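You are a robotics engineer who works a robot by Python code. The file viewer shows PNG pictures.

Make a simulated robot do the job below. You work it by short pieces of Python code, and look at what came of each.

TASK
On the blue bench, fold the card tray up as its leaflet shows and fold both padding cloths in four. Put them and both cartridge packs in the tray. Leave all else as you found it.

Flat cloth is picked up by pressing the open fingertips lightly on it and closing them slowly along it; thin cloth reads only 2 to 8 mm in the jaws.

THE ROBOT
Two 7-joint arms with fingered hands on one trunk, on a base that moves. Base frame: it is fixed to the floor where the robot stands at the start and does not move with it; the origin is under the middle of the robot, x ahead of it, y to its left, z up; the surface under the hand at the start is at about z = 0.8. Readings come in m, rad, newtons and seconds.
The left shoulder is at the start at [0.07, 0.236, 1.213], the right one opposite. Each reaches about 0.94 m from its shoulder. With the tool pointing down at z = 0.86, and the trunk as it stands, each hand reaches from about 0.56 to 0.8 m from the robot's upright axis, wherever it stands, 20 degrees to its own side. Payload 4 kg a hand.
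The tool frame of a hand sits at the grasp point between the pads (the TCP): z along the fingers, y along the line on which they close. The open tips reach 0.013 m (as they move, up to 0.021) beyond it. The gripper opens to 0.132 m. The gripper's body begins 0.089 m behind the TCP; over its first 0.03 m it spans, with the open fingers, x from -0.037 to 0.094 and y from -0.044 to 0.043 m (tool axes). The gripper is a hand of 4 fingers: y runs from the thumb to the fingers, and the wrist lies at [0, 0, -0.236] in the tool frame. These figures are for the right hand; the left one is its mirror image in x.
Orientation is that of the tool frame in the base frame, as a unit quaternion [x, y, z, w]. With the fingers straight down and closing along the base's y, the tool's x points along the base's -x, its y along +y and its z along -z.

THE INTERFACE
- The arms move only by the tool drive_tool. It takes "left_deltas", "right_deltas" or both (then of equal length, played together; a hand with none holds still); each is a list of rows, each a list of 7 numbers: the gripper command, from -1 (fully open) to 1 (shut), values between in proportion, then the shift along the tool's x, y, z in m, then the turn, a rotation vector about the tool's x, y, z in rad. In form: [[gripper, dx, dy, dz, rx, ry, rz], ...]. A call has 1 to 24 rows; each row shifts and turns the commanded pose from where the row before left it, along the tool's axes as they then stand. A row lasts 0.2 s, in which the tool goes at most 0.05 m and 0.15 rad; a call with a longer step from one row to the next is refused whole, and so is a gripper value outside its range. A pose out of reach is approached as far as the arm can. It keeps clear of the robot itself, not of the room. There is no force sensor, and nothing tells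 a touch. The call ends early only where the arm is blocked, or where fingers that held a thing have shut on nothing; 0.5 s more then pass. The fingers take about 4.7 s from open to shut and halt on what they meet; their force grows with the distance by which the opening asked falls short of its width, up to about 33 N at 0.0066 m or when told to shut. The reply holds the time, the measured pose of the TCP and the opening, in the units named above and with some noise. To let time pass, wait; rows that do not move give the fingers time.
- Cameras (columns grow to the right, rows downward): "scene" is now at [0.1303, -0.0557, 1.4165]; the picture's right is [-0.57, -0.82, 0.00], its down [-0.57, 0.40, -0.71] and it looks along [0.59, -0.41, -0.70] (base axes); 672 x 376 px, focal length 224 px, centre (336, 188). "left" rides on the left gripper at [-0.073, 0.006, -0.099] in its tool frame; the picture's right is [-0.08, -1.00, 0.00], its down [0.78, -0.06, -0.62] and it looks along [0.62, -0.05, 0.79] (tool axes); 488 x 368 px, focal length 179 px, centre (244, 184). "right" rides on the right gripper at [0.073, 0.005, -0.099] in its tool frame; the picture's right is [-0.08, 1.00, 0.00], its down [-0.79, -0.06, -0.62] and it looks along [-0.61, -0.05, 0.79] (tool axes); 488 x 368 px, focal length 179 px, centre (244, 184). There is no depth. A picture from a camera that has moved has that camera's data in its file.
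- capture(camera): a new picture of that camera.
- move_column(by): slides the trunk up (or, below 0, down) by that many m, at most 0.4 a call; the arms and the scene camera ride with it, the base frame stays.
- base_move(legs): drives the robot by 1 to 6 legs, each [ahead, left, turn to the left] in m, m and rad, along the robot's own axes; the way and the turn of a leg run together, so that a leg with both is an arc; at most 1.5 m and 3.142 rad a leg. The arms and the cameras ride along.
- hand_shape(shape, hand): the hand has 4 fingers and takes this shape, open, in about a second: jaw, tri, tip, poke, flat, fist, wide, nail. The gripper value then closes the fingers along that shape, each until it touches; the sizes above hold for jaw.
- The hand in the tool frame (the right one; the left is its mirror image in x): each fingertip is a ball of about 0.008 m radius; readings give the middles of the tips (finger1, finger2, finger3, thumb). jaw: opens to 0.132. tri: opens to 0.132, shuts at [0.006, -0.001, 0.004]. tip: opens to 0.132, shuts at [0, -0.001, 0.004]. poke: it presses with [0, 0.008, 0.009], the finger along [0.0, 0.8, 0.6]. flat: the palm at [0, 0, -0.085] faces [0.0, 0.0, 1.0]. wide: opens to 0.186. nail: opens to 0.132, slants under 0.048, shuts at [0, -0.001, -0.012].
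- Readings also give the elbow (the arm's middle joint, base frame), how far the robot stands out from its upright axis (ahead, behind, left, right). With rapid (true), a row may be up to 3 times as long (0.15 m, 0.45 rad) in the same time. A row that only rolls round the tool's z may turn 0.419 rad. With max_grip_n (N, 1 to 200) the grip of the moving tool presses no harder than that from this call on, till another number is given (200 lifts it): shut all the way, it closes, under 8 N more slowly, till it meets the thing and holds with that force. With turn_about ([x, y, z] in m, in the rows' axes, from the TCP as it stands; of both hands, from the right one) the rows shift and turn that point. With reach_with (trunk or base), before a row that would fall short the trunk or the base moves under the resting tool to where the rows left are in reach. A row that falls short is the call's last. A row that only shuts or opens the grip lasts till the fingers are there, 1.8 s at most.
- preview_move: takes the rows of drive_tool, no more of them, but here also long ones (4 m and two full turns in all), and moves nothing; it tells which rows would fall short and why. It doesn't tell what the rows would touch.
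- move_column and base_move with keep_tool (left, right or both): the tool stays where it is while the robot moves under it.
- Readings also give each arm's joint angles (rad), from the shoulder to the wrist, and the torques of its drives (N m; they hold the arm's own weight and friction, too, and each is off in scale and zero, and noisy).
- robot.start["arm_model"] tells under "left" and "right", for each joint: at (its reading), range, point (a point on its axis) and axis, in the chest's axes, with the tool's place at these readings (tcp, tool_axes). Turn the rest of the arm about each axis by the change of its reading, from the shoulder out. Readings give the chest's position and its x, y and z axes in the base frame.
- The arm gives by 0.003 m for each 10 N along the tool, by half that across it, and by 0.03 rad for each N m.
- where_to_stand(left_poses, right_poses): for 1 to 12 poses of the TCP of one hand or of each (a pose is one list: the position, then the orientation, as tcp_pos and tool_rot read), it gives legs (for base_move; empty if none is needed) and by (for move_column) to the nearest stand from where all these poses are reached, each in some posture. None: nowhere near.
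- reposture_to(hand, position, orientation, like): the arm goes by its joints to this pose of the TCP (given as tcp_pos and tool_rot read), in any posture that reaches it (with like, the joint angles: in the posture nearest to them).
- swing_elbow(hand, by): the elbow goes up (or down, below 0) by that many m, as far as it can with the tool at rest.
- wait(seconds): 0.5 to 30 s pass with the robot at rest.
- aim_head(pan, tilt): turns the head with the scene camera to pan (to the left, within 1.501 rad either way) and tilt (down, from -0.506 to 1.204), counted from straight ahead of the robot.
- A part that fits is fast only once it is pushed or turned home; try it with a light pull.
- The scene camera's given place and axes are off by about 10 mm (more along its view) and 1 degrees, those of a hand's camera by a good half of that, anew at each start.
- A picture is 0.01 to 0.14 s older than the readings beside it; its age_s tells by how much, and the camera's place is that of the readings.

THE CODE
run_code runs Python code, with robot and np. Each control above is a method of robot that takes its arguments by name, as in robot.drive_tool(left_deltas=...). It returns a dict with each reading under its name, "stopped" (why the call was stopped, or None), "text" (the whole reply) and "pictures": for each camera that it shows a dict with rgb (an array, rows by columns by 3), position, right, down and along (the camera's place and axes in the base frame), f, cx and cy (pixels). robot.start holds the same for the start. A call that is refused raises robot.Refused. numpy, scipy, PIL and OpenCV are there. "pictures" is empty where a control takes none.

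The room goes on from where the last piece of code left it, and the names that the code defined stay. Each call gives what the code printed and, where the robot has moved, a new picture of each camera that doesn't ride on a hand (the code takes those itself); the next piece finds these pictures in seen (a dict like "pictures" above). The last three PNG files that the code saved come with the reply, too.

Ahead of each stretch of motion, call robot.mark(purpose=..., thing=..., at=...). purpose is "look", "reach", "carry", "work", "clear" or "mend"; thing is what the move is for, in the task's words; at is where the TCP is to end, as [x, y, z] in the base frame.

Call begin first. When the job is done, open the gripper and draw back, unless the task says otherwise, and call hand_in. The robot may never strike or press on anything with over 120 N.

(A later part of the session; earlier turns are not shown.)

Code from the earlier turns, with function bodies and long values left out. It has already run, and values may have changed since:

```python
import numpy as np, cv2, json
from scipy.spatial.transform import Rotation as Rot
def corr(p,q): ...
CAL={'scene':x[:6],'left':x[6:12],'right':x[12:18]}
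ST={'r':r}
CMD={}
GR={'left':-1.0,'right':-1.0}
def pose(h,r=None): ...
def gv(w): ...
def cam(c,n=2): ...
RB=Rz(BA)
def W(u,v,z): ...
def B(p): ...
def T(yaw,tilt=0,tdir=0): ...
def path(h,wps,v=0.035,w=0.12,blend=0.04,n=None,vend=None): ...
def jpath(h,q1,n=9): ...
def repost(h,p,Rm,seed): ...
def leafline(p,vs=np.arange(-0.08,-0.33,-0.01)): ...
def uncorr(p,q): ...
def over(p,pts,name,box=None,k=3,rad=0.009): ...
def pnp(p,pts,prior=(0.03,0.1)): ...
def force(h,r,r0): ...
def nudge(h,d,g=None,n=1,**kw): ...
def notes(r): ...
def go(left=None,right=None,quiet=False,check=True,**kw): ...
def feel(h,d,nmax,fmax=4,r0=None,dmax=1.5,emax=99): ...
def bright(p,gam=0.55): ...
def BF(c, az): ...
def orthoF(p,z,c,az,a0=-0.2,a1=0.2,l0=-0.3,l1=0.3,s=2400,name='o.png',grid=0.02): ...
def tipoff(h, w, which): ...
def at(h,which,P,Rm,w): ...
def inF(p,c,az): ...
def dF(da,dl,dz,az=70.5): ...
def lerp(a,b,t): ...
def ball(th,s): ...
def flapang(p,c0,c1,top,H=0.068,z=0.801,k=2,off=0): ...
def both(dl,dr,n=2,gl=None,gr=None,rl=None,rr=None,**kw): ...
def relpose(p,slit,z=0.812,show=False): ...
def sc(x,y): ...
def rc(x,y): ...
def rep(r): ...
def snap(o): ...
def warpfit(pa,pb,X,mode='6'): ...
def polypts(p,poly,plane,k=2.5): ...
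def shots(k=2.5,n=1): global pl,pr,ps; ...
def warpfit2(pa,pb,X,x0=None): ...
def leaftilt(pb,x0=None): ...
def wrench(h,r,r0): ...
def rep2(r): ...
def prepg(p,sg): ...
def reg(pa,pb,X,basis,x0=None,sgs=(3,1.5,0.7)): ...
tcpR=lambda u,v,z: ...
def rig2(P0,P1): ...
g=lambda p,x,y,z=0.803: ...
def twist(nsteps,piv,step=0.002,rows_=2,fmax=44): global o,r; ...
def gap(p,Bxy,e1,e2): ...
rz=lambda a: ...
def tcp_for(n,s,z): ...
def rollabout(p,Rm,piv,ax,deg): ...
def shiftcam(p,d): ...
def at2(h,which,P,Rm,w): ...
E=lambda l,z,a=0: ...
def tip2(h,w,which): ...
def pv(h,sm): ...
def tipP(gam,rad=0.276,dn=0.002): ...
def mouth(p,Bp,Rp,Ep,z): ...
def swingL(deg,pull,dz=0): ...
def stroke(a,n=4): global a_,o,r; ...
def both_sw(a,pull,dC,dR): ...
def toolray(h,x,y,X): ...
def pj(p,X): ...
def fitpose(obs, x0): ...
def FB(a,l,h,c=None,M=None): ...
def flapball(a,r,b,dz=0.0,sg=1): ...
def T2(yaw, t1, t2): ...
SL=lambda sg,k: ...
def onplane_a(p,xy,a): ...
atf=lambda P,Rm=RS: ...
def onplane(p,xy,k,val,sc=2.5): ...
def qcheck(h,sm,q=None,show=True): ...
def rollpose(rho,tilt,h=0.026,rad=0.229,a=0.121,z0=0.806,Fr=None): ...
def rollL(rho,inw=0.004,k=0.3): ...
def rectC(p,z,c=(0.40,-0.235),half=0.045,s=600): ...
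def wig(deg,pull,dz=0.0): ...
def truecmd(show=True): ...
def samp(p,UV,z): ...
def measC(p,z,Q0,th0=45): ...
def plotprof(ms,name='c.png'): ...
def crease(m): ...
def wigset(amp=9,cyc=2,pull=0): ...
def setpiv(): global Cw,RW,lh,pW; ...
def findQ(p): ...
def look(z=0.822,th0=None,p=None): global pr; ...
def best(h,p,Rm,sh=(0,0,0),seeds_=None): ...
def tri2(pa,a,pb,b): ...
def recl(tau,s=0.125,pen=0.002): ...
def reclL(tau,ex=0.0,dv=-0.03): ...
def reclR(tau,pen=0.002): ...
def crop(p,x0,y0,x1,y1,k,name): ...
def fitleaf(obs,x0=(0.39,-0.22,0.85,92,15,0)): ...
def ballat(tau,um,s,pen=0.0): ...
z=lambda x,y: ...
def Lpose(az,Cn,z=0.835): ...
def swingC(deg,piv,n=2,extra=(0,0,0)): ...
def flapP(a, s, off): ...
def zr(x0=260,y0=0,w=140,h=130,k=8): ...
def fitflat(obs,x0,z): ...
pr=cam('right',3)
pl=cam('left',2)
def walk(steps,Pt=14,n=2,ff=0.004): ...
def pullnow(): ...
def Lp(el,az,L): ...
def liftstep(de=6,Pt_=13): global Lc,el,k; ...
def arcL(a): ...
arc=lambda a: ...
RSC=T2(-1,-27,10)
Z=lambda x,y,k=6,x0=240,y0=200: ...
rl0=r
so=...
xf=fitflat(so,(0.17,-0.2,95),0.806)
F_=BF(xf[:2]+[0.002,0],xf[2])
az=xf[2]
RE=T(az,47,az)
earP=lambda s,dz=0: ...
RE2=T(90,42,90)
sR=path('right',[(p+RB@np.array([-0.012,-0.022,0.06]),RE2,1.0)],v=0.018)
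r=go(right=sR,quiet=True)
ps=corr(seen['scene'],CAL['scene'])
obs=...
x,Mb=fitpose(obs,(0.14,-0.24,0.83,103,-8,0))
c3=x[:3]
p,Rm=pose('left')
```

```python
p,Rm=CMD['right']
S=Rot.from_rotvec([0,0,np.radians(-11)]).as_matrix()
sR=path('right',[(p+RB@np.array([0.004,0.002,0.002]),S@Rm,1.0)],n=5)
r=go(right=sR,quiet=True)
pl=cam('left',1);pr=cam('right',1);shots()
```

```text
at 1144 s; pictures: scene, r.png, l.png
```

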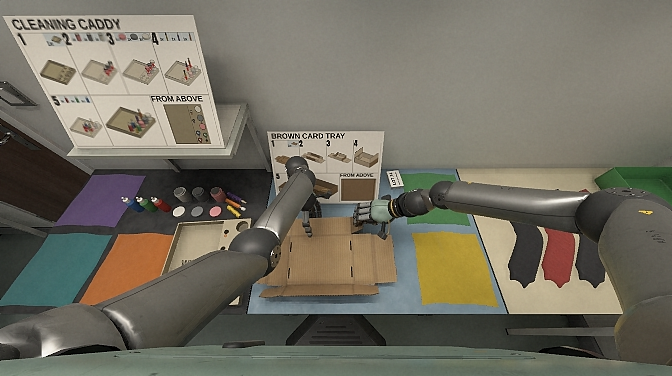

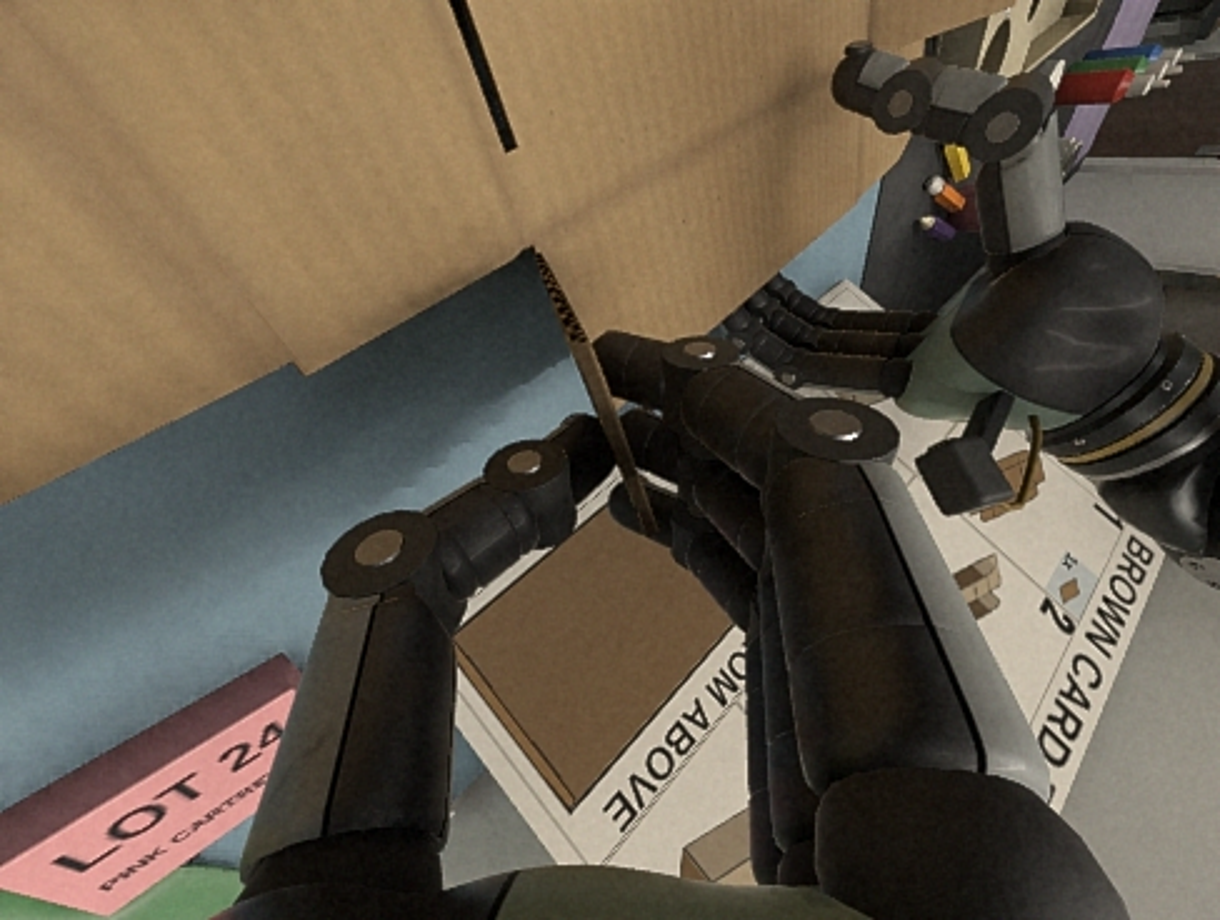

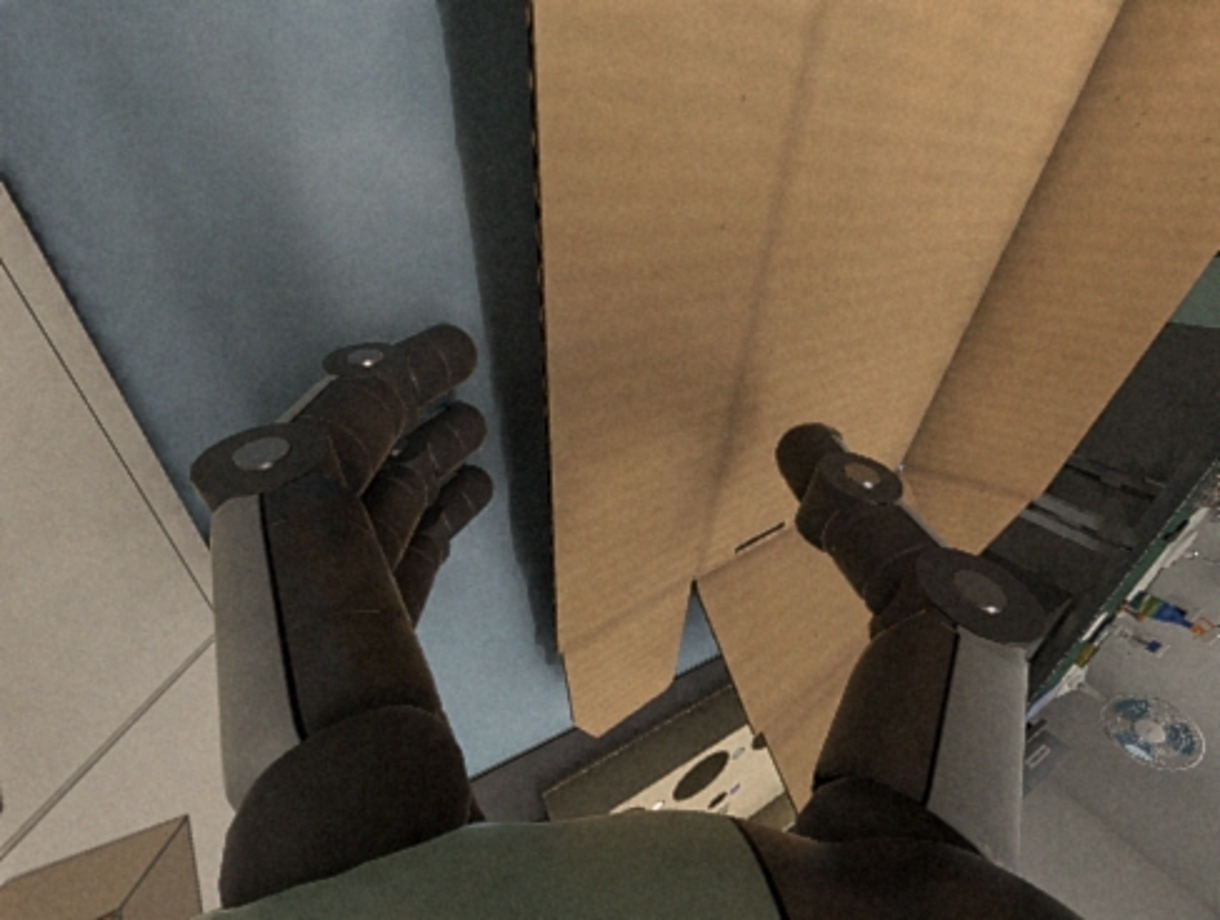

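```python
ps=corr(seen['scene'],CAL['scene'])
obs=[(pr,2.5,(511,151),SL(-1,0)),(pr,2.5,(530,248),(0.0875,-0.112,0)),(pl,2.5,(694,580),(0.0875,0.113,0)),(pl,2.5,(736,551),SL(1,0)),(pl,2.5,(784,524),SL(1,1)),(pl,2.5,(901,466),(-0.0875,0.112,0)),(pl,2.5,(561,652),(0.155,0.109,0))]
x,Mb=fitpose(obs,(0.16,-0.24,0.83,90,-8,0));c3=x[:3]
E=c3+Mb@np.array([0.155,0.045,0]);print(E)
sL=path('left',[at('left','f2',W(E[0]-0.016,-0.198,0.819),RSC,0.065)],v=0.012)
p,Rm=CMD['right']
sR=[(p,Rm,1.0)]*len(sL)+path('right',[(p+RB@np.array([0.003,0,-0.012]),Rm,1.0)],n=2)
r=go(left=sL,right=sR,quiet=True);rep(r)
shots()
```

```text
[ 0.1677 -0.2265  0.818  91.9389 -6.9394 -0.9856] rms 1.15
[ 0.3199 -0.176   0.836 ]
l at [ 0.2703 -0.1939  0.8427] err [0.1 1.  1. ] F [0.8 1.3 1.9] tip 10.6 | r at [ 0.2923 -0.3725  0.8853] err [ 1.   0.1 -1.2] F [-0.6 -2.2  1.3] tip 20.5 |  None
at 1146 s; pictures: scene, r.png, l.png
```

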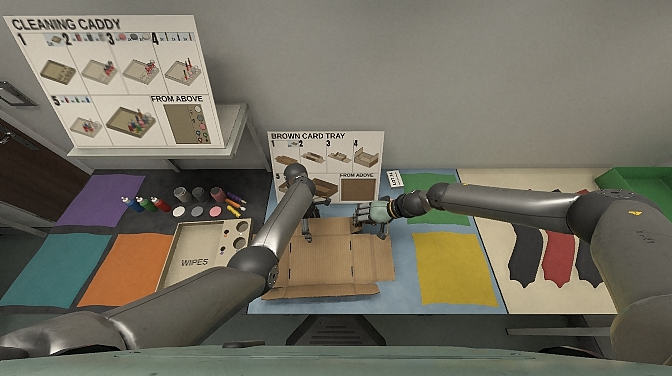

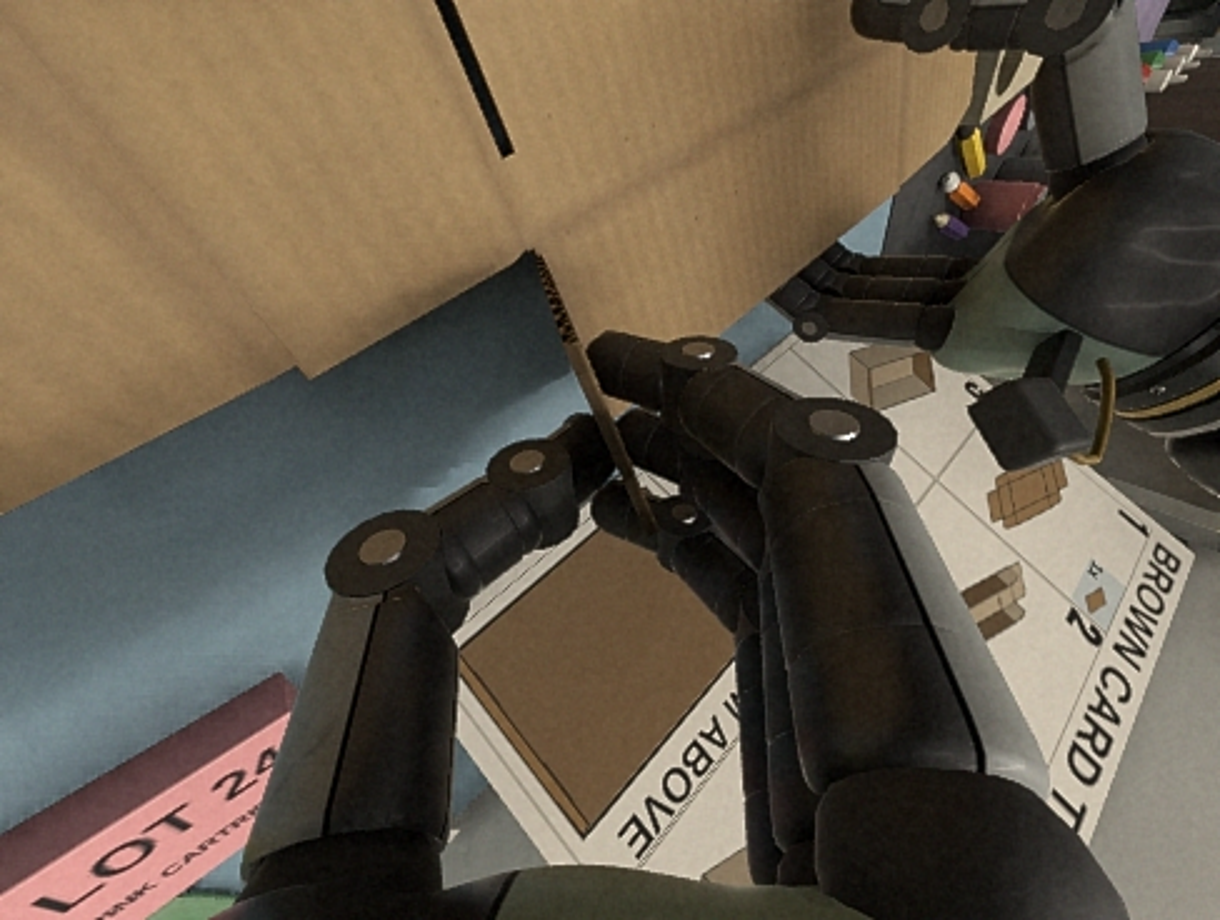

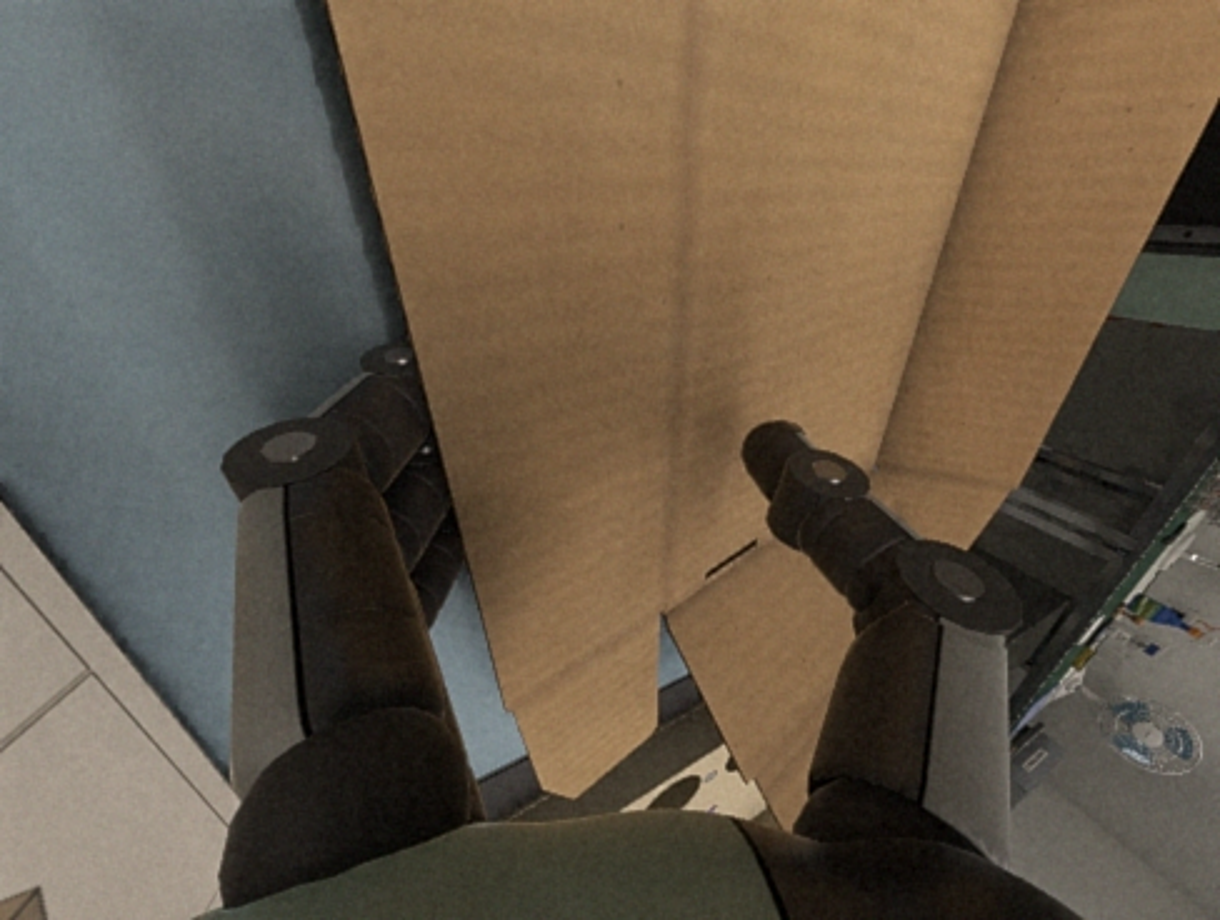

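```python
p,Rm=CMD['right']
RHD=T(75,30,70)
Ph=W(0.158,-0.30,0.806+0.013)
sR=path('right',[(p+RB@np.array([0,-0.002,-0.006]),Rm,gv(0.022)),(p-Rm[:,2]*0.04+RB@np.array([0,-0.005,-0.008]),Rm,gv(0.022)),(W(0.19,-0.37,0.90),RHD,0.9),(Ph+[0,0,0.03],RHD,1.0),(Ph+[0,0,0.006],RHD,1.0)],v=0.03,blend=0.025)
print(len(sR));qcheck('right',sR)
robot.mark(purpose='reach',thing='base of the card tray, to hold it down',at=list(Ph))
r=go(right=sR,quiet=True);r00=r;rep(r)
for d in (0.005,0.003,0.002,0.002):
    r=nudge('right',(0,0,-d));F=rep(r)
    if F['right'][2]>8:break
shots()
```

```text
15
maxerr 0.0002 at 14, min margin 0.59, qend [ 0.81  0.61 -1.9   1.73 -0.26 -0.48  0.88]
l at [ 0.2696 -0.1936  0.8416] err [-0.5  1.3 -0.1] F [0.1 1.6 0.6] tip 10.6 | r at [ 0.1584 -0.2993  0.8254] err [0.4 0.7 0.4] F [0. 0. 0.] tip 0.0 |  None
l at [ 0.2692 -0.194   0.8411] err [-0.9  1.  -0.6] F [-0.2  0.6 -1.1] tip 10.6 | r at [ 0.1587 -0.2975  0.822 ] err [0.7 2.5 2. ] F [0.  1.3 3.6] tip 9.3 |  None
l at [ 0.269  -0.1939  0.841 ] err [-1.1  1.  -0.7] F [-0.1  1.9 -1.9] tip 10.6 | r at [ 0.1579 -0.3005  0.8202] err [-0.1 -0.5  3.2] F [-2.2 -4.9  8.5] tip 6.8 |  None
at 1151 s; pictures: scene, r.png, l.png
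```

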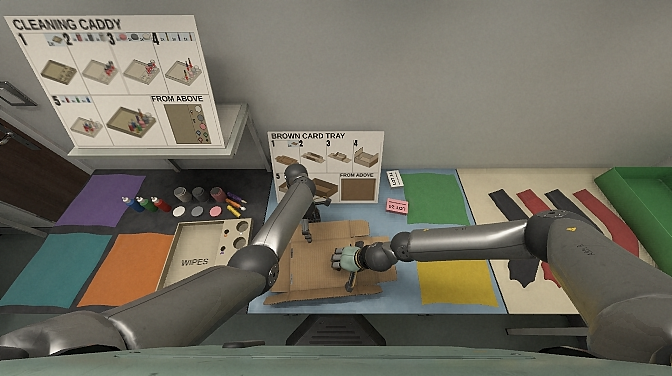

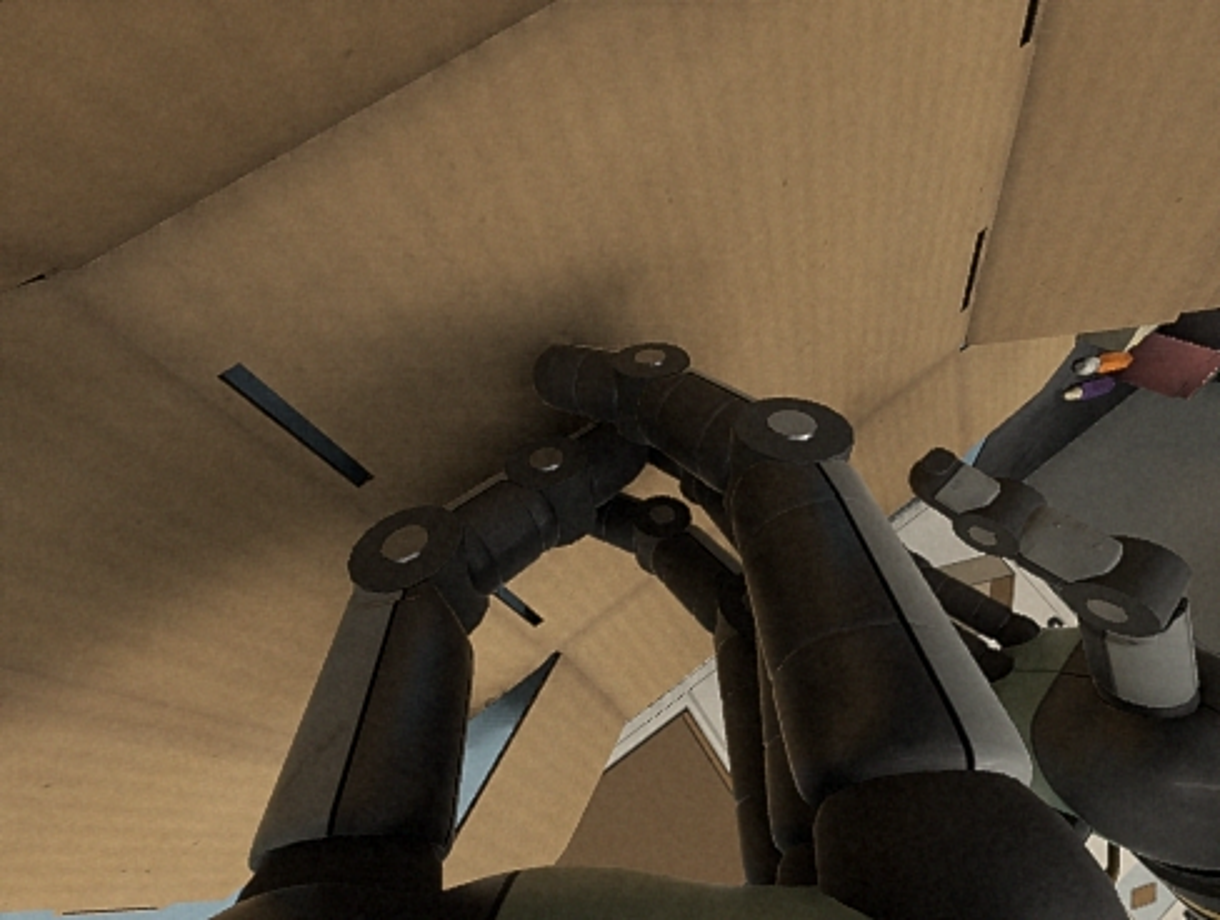

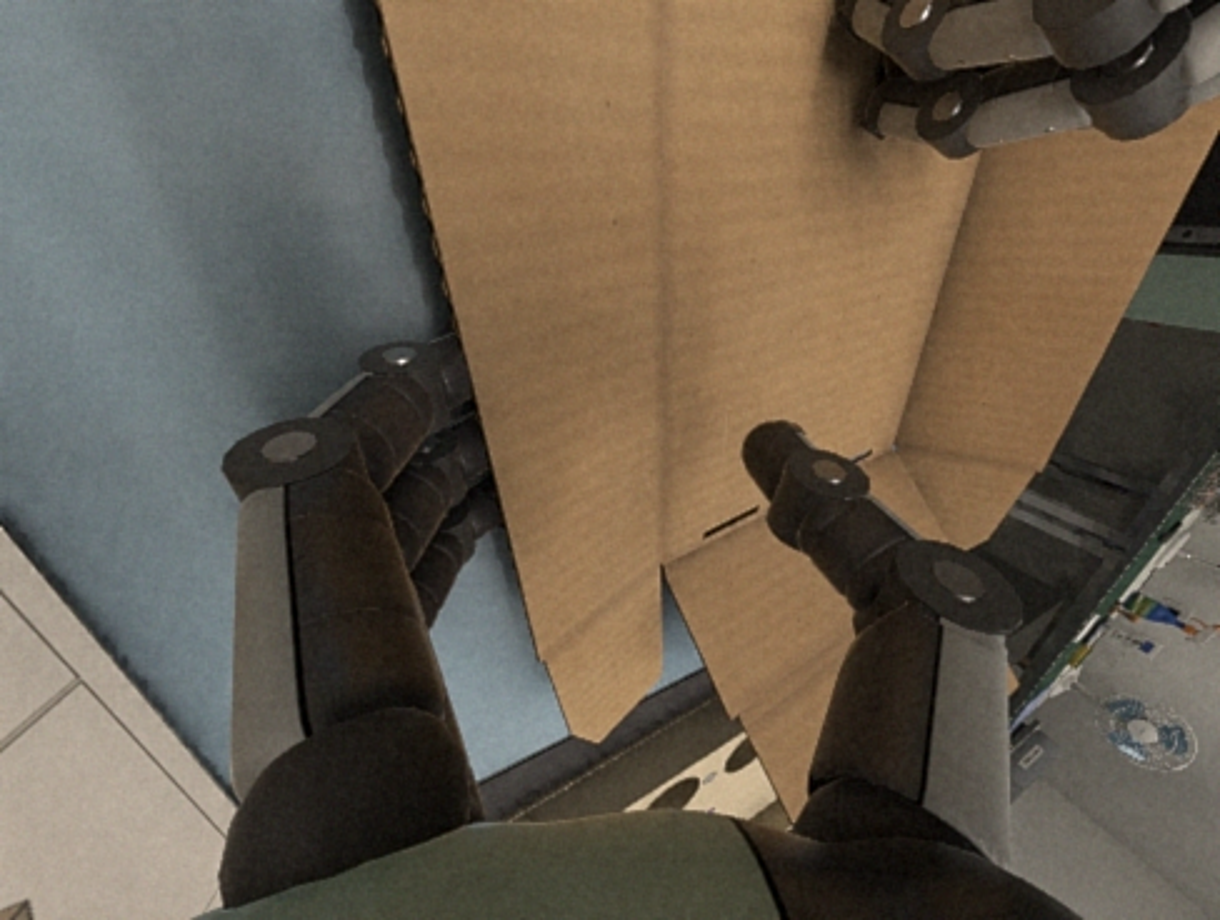

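```python
obsL=[(pl,2.5,(704,536),SL(1,0)),(pl,2.5,(757,509),SL(1,1)),(pl,2.5,(872,451),SL(1,3)),(pl,2.5,(662,565),(0.0875,0.113,0)),(pl,2.5,(894,446),(-0.0875,0.112,0))]
obsR=[(pr,2.5,(229,370),SL(-1,3)),(pr,2.5,(366,482),SL(-1,2)),(pr,2.5,(538,623),SL(-1,0)),(pr,2.5,(965,310),SL(1,0)),(pr,2.5,(984,229),SL(1,1)),(pr,2.5,(1024,45),SL(1,2))]
xr=fitflat(obsR,(0.15,-0.24,94),0.807);xl=fitflat(obsL,(0.15,-0.24,94),0.807);fitpose(obsL+obsR,(0.15,-0.24,0.807,94,0,0))
p,Rm=pose('left');print(np.round([B(p+Rm@np.array(t)) for t in ST['r']['left_fingertips']],3))
```

```text
flat [ 0.1562 -0.2424 92.2412] rms 3.93
flat [ 0.1612 -0.2341 96.5759] rms 2.25
[ 0.1565 -0.2427  0.8112 91.7734 -4.3387  0.2989] rms 1.86
[[ 0.305 -0.219  0.821]
 [ 0.302 -0.197  0.819]
 [ 0.301 -0.174  0.814]
 [ 0.23  -0.192  0.858]]
at 1151 s; pictures: none, as the robot has not moved
```

```python
F_=BF((0.157,-0.240),93.0)
def farw(phi,s=0.048,w=0.065):
    t=np.radians(phi);P=F_(0.089+s*np.cos(t)+0.0105*np.sin(t),0.04,0.807+s*np.sin(t)-0.0105*np.cos(t))
    return at('left','f2',P,T2(3,np.interp(phi,[25,100,160],[-27,0,20]),np.interp(phi,[25,100],[10,6])),w)
sL=path('left',[farw(a) for a in (35,50,65,80,100)],v=0.014,blend=0.005)
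print(len(sL));qcheck('left',sL)
robot.mark(purpose='work',thing='far long wall of the card tray',at=list(sL[-1][0]))
r=go(left=sL,quiet=True);rep(r)
shots()
```

```text
8
maxerr 0.0001 at 2, min margin 0.17, qend [-0.05 -0.05 -0.46  1.66  0.94 -1.59 -0.43]
l at [ 0.2046 -0.1958  0.8618] err [-0.7  1.1  0.7] F [5.4 2.1 4.6] tip 10.4 | r at [ 0.1562 -0.2987  0.8193] err [-1.8  1.3  2.3] F [-4.8 -3.   7.5] tip 9.0 |  None
at 1154 s; pictures: scene, r.png, l.png
```

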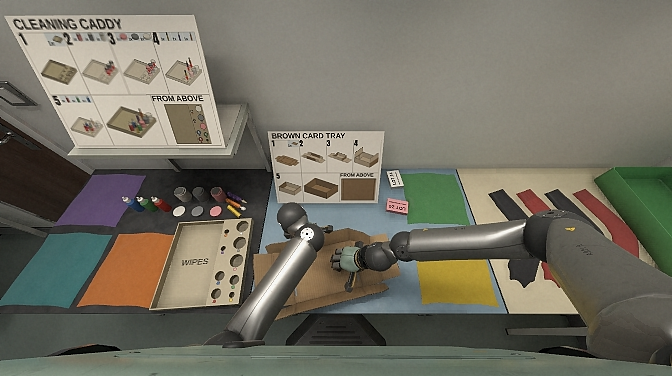

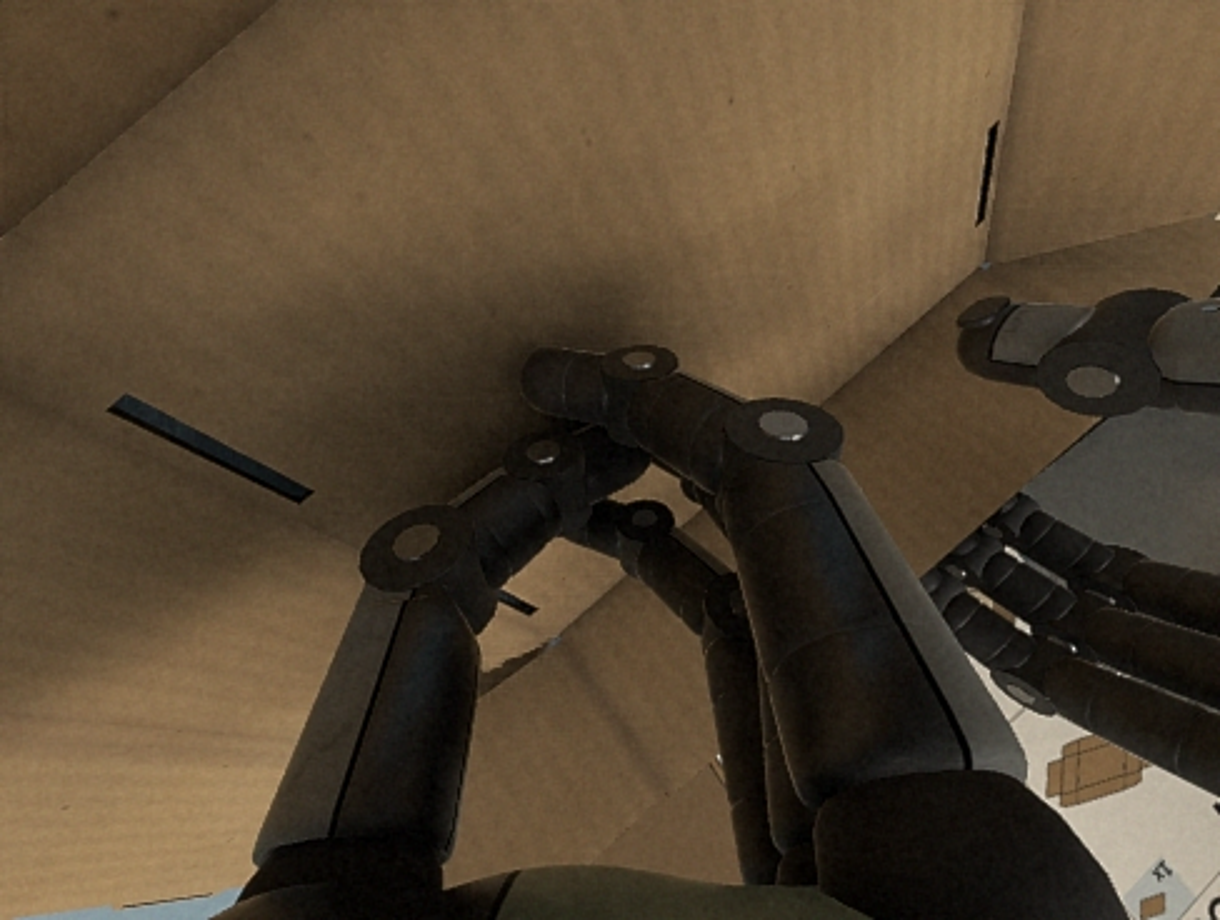

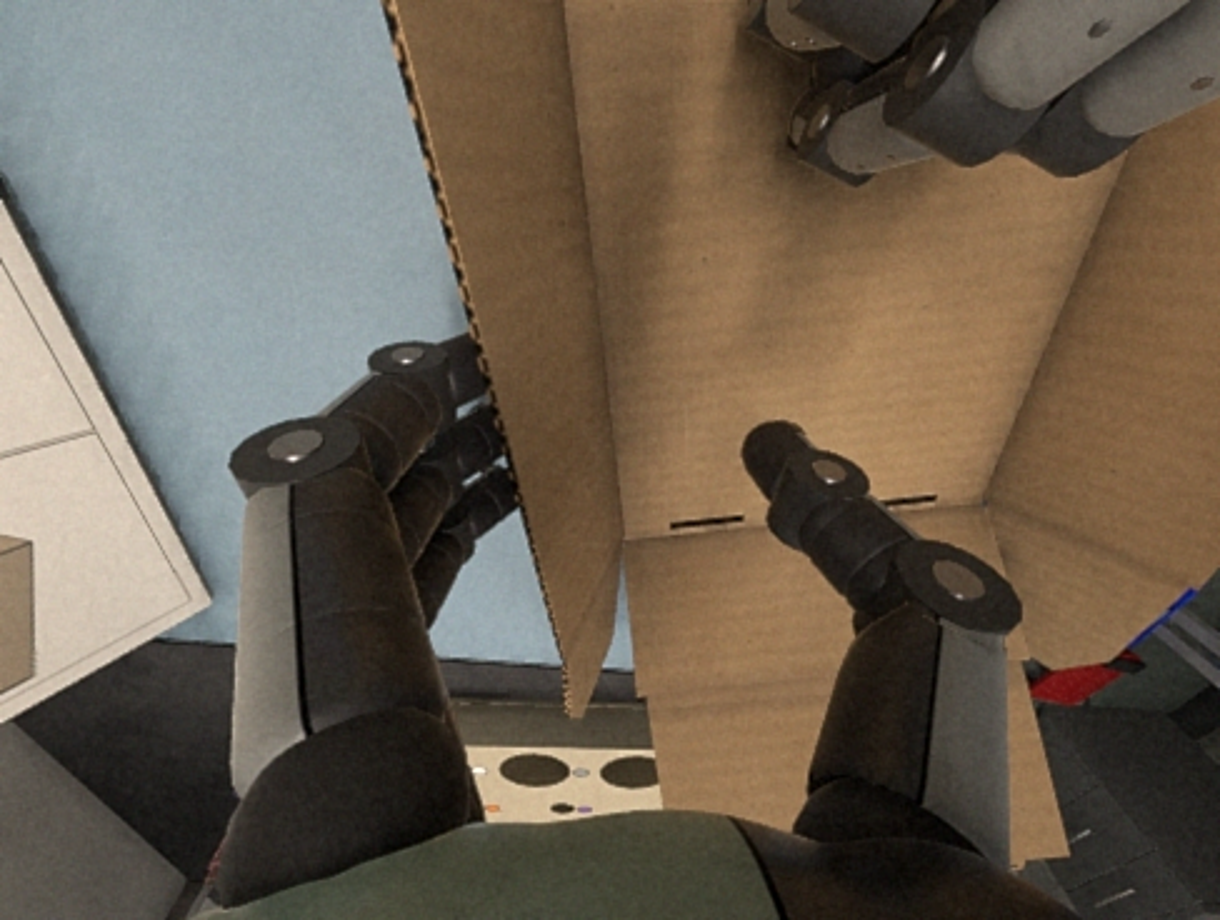

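```python
obsL=[(pl,2.5,(671,526),SL(1,0)),(pl,2.5,(743,519),SL(1,1)),(pl,2.5,(936,498),SL(1,3)),(pl,2.5,(624,541),(0.0875,0.113,0)),(pl,2.5,(985,506),(-0.0875,0.112,0))]
obsR=[(pr,2.5,(117,402),SL(-1,3)),(pr,2.5,(307,497),SL(-1,2)),(pr,2.5,(533,611),SL(-1,0)),(pr,2.5,(979,224),SL(1,0)),(pr,2.5,(995,122),SL(1,1))]
xr=fitflat(obsR,(0.15,-0.24,104),0.807);xl=fitflat(obsL,(0.15,-0.24,104),0.807);x,Mb=fitpose(obsL+obsR,(0.15,-0.24,0.807,104,0,0))
for d in (0.003,0.002,0.002,0.002):
    r=nudge('right',(0,0,-d));F=rep(r)
    if F['right'][2]>18:break
```

```text
flat [  0.1347  -0.25   100.0107] rms 2.32
flat [  0.141   -0.2448 103.4943] rms 2.34
[ 0.1347 -0.2505  0.8088 99.9929 -3.3147  0.0948] rms 1.86
l at [ 0.2041 -0.1953  0.8613] err [-1.2  1.6  0.2] F [4.6 1.9 4.2] tip 10.5 | r at [ 0.1582 -0.296   0.8186] err [0.2 4.  4.6] F [-3.3 -1.3 12.9] tip 7.5 |  None
l at [ 0.2041 -0.1957  0.8613] err [-1.3  1.2  0.2] F [5.4 1.  3.3] tip 10.3 | r at [ 0.1576 -0.2979  0.8166] err [-0.4  2.1  4.6] F [-2.7 -2.2 11.5] tip 3.1 |  None
l at [ 0.2043 -0.1959  0.8618] err [-1.   0.9  0.7] F [4.7 1.7 5.6] tip 10.3 | r at [ 0.158  -0.2963  0.8163] err [-0.   3.7  6.3] F [-3.4 -1.1 16.2] tip 6.3 |  None
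l at [ 0.2041 -0.1961  0.8619] err [-1.2  0.8  0.8] F [4.8 1.6 5.6] tip 10.3 | r at [ 0.1578 -0.2971  0.8157] err [-0.2  2.9  7.7] F [-4.  -3.4 17.4] tip 4.1 |  None
at 1157 s; pictures: scene
```

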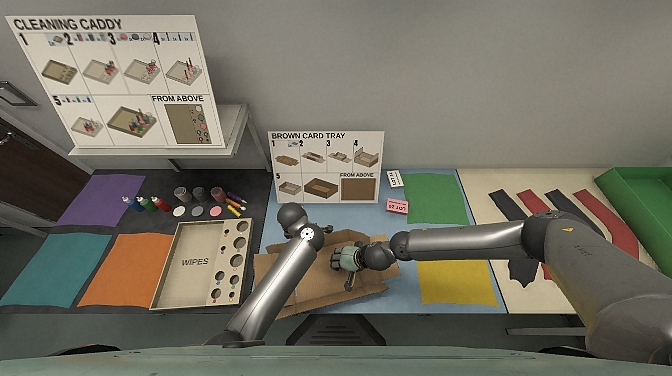

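```python
F_=BF((0.138,-0.248),101.5)
def farw(phi,s=0.05,w=0.065):
    t=np.radians(phi);P=F_(0.089+s*np.cos(t)+0.0105*np.sin(t),0.032,0.807+s*np.sin(t)-0.0105*np.cos(t))
    return at('left','f2',P,T2(10,np.interp(phi,[70,110,160],[0,3,12]),8),w)
rl0_=rl0
for a in (85,100,112,122):
    r=go(left=path('left',[farw(a)],n=2),quiet=True);print(a,end=' ');F=rep(r)
    if np.linalg.norm(F['left'])>14:break
shots()
```

```text
85 l at [ 0.1928 -0.2009  0.8611] err [-0.5  1.5  1. ] F [6.3 2.  6.6] tip 10.3 | r at [ 0.1573 -0.2953  0.8157] err [-0.7  4.7  7.7] F [-4.9  1.2 17.5] tip 7.6 |  None
100 l at [ 0.1802 -0.2036  0.8628] err [-0.1  1.5  1.4] F [8.2 0.9 6. ] tip 10.3 | r at [ 0.1572 -0.2944  0.8159] err [-0.8  5.6  7.9] F [-5.3  1.3 20.5] tip 9.6 |  None
112 l at [ 0.1721 -0.2052  0.862 ] err [2.3 2.  2.1] F [11.3  2.9  7.1] tip 9.5 | r at [ 0.1562 -0.2972  0.8153] err [-1.8  2.8  7.3] F [-6.7 -2.5 19.6] tip 4.5 |  None
122 l at [ 0.1649 -0.2062  0.8602] err [3.6 2.9 3.9] F [12.8  2.  10.2] tip 9.5 | r at [ 0.1553 -0.2947  0.8157] err [-2.7  5.3  7.7] F [-8.3  0.6 20.7] tip 8.7 |  None
at 1161 s; pictures: scene, r.png, l.png
```

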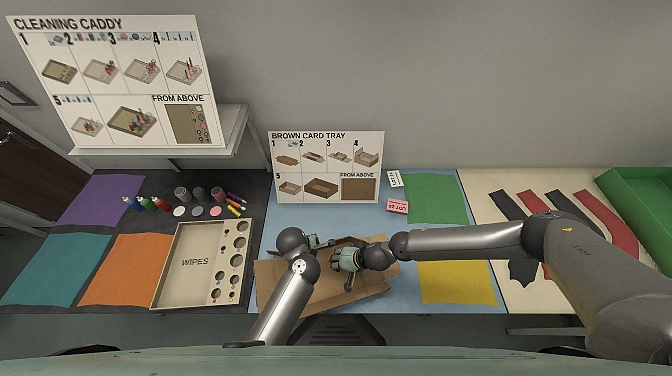

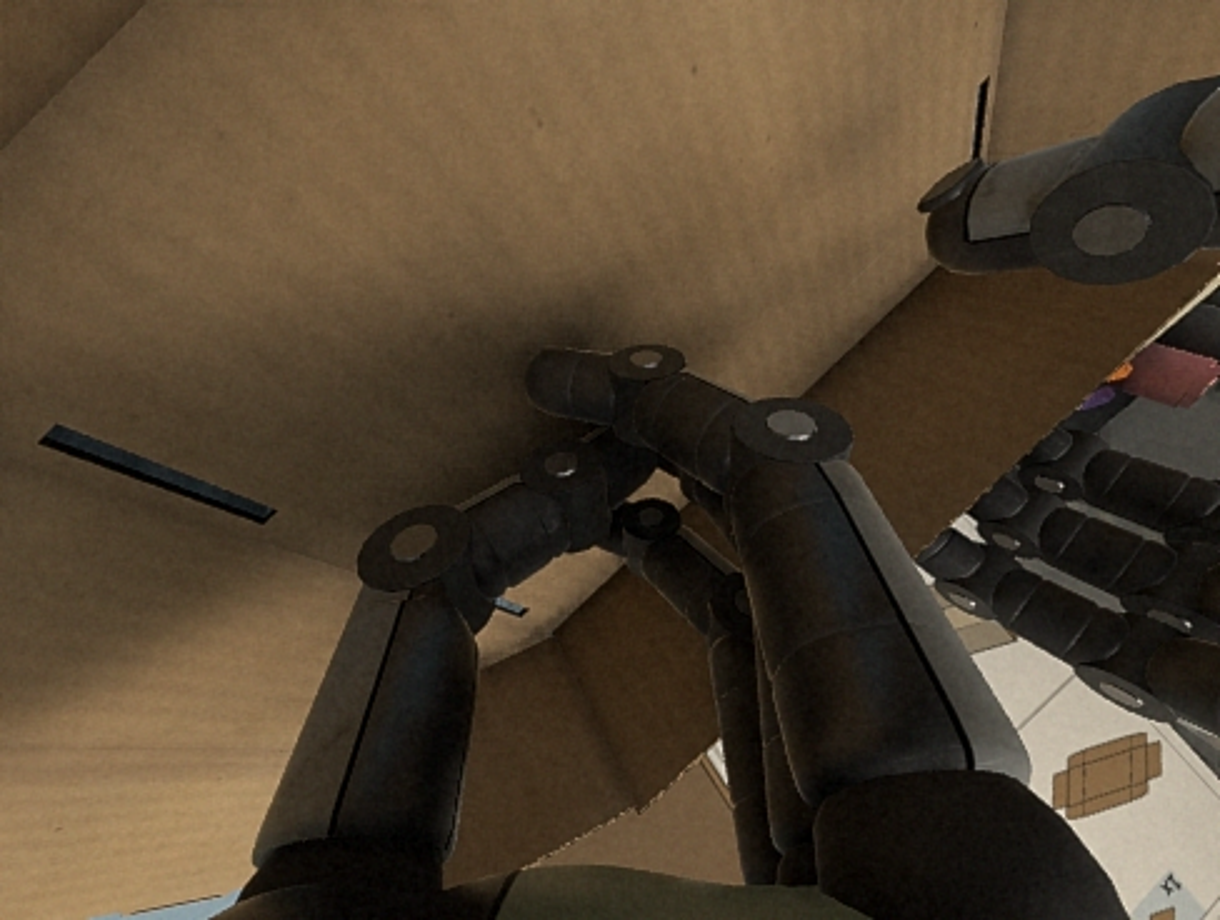

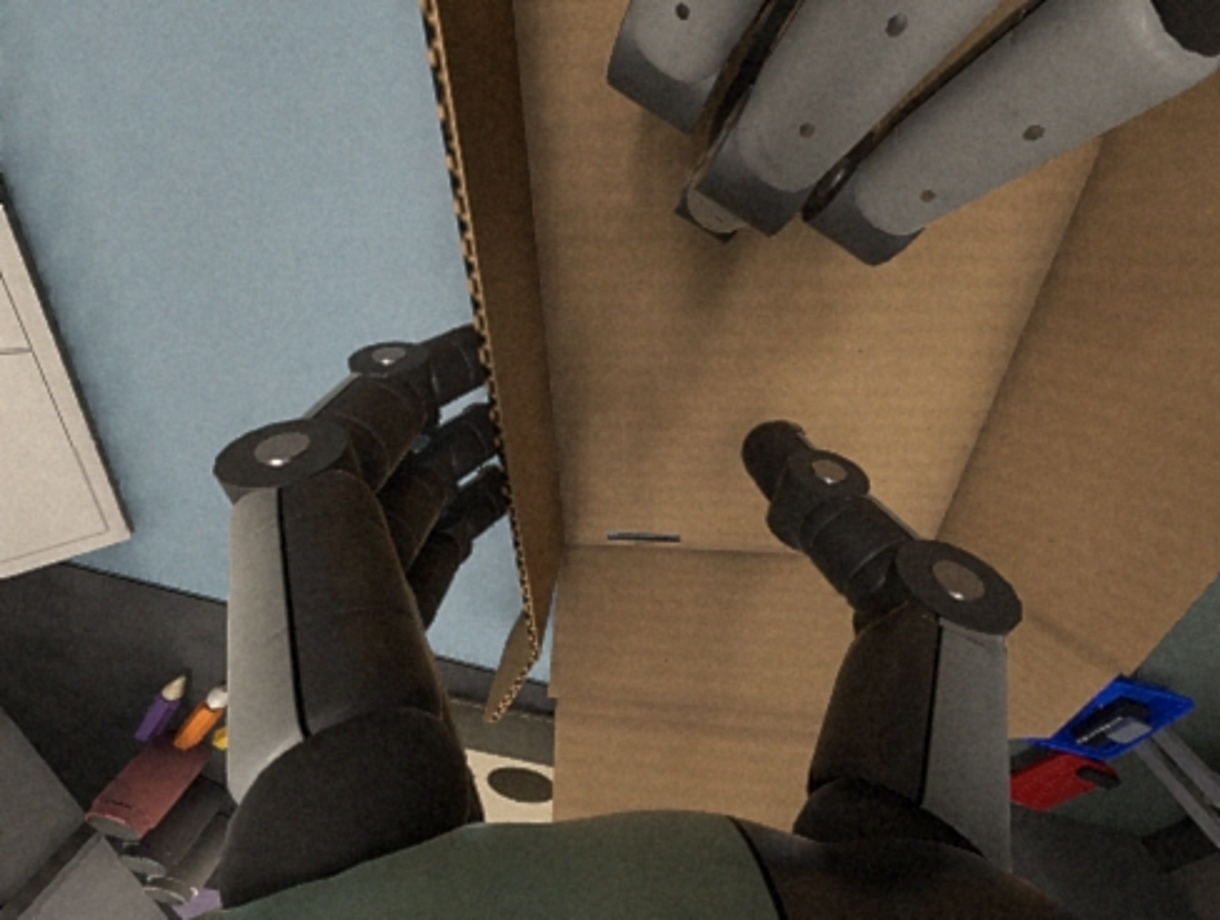

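```python
obsL=[(pl,2.5,(608,537),SL(1,0)),(pl,2.5,(680,539),SL(1,1)),(pl,2.5,(565,546),(0.0875,0.113,0))]
obsR=[(pr,2.5,(48,433),SL(-1,3)),(pr,2.5,(270,518),SL(-1,2)),(pr,2.5,(524,613),SL(-1,0)),(pr,2.5,(977,157),SL(1,0)),(pr,2.5,(985,78),SL(1,1)),(pr,2.5,(552,635),(0.0875,-0.111,0))]
x,Mb=fitpose(obsL+obsR,(0.13,-0.25,0.807,106,0,0));c3=x[:3]
for ang in (85,95,100,105,110,120):
    t=np.radians(ang);f=lambda l:W(*(c3+Mb@np.array([0.089+0.066*np.cos(t),l,0.066*np.sin(t)])))
    print(ang,np.round(pj(pl,f(0.109))*2.5),np.round(pj(pl,f(-0.02))*2.5),np.round(pj(pr,f(-0.109))*2.5),np.round(pj(pr,f(0.05))*2.5))
p,Rm=pose('left');print(np.round([Mb.T@(B(p+Rm@np.array(t))-c3) for t in ST['r']['left_fingertips']],3))
```

```text
[  0.1244  -0.2539   0.8054 103.9818  -0.546    0.4023] rms 3.08
85 [497. 648.] [421. 224.] [668. 803.] [1051.  445.]
95 [529. 651.] [477. 225.] [652. 806.] [1059.  425.]
100 [546. 651.] [506. 225.] [642. 804.] [1061.  412.]
105 [563. 649.] [535. 226.] [630. 801.] [1060.  398.]
110 [580. 646.] [564. 226.] [618. 795.] [1057.  383.]
120 [611. 637.] [617. 225.] [589. 777.] [1043.  349.]
[[0.093 0.011 0.057]
 [0.095 0.033 0.052]
 [0.094 0.056 0.049]
 [0.01  0.039 0.047]]
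at 1161 s; pictures: none, as the robot has not moved
```

```python
r=robot.wait(seconds=4);ST['r']=r;rep(r)
F_=BF((0.126,-0.253),104.5)
def farw(phi,s=0.05,w=0.065,tl=0,l=0.032):
    t=np.radians(phi);P=F_(0.089+s*np.cos(t)+0.0105*np.sin(t),l,0.807+s*np.sin(t)-0.0105*np.cos(t))
    return at('left','f2',P,T2(14,tl,8),w)
sL=path('left',[farw(80,0.048,0.05,-5),farw(60,0.046,0.035,-15),farw(42,0.046,0.03,-20)],v=0.014,blend=0.005)
qcheck('left',sL)
r=go(left=sL,quiet=True);rep(r)
shots()
```

```text
l at [ 0.1611 -0.2073  0.8591] err [-0.3  1.7  2.8] F [6.3 3.3 8.6] tip 11.2 | r at [ 0.1565 -0.2978  0.8152] err [-1.5  2.2  7.2] F [-5.9 -4.6 18.3] tip 8.8 |  None
maxerr 0.0000 at 6, min margin 0.20, qend [ 0.19 -0.16 -0.22  1.27  0.84 -1.81 -0.34]
l at [ 0.2255 -0.1925  0.8425] err [1.1 0.6 0. ] F [2.5 0.8 5.5] tip 28.3 | r at [ 0.1595 -0.2984  0.8158] err [1.5 1.6 7.8] F [-2.7 -5.3 21.2] tip 7.4 |  None
at 1169 s; pictures: scene, r.png, l.png
```

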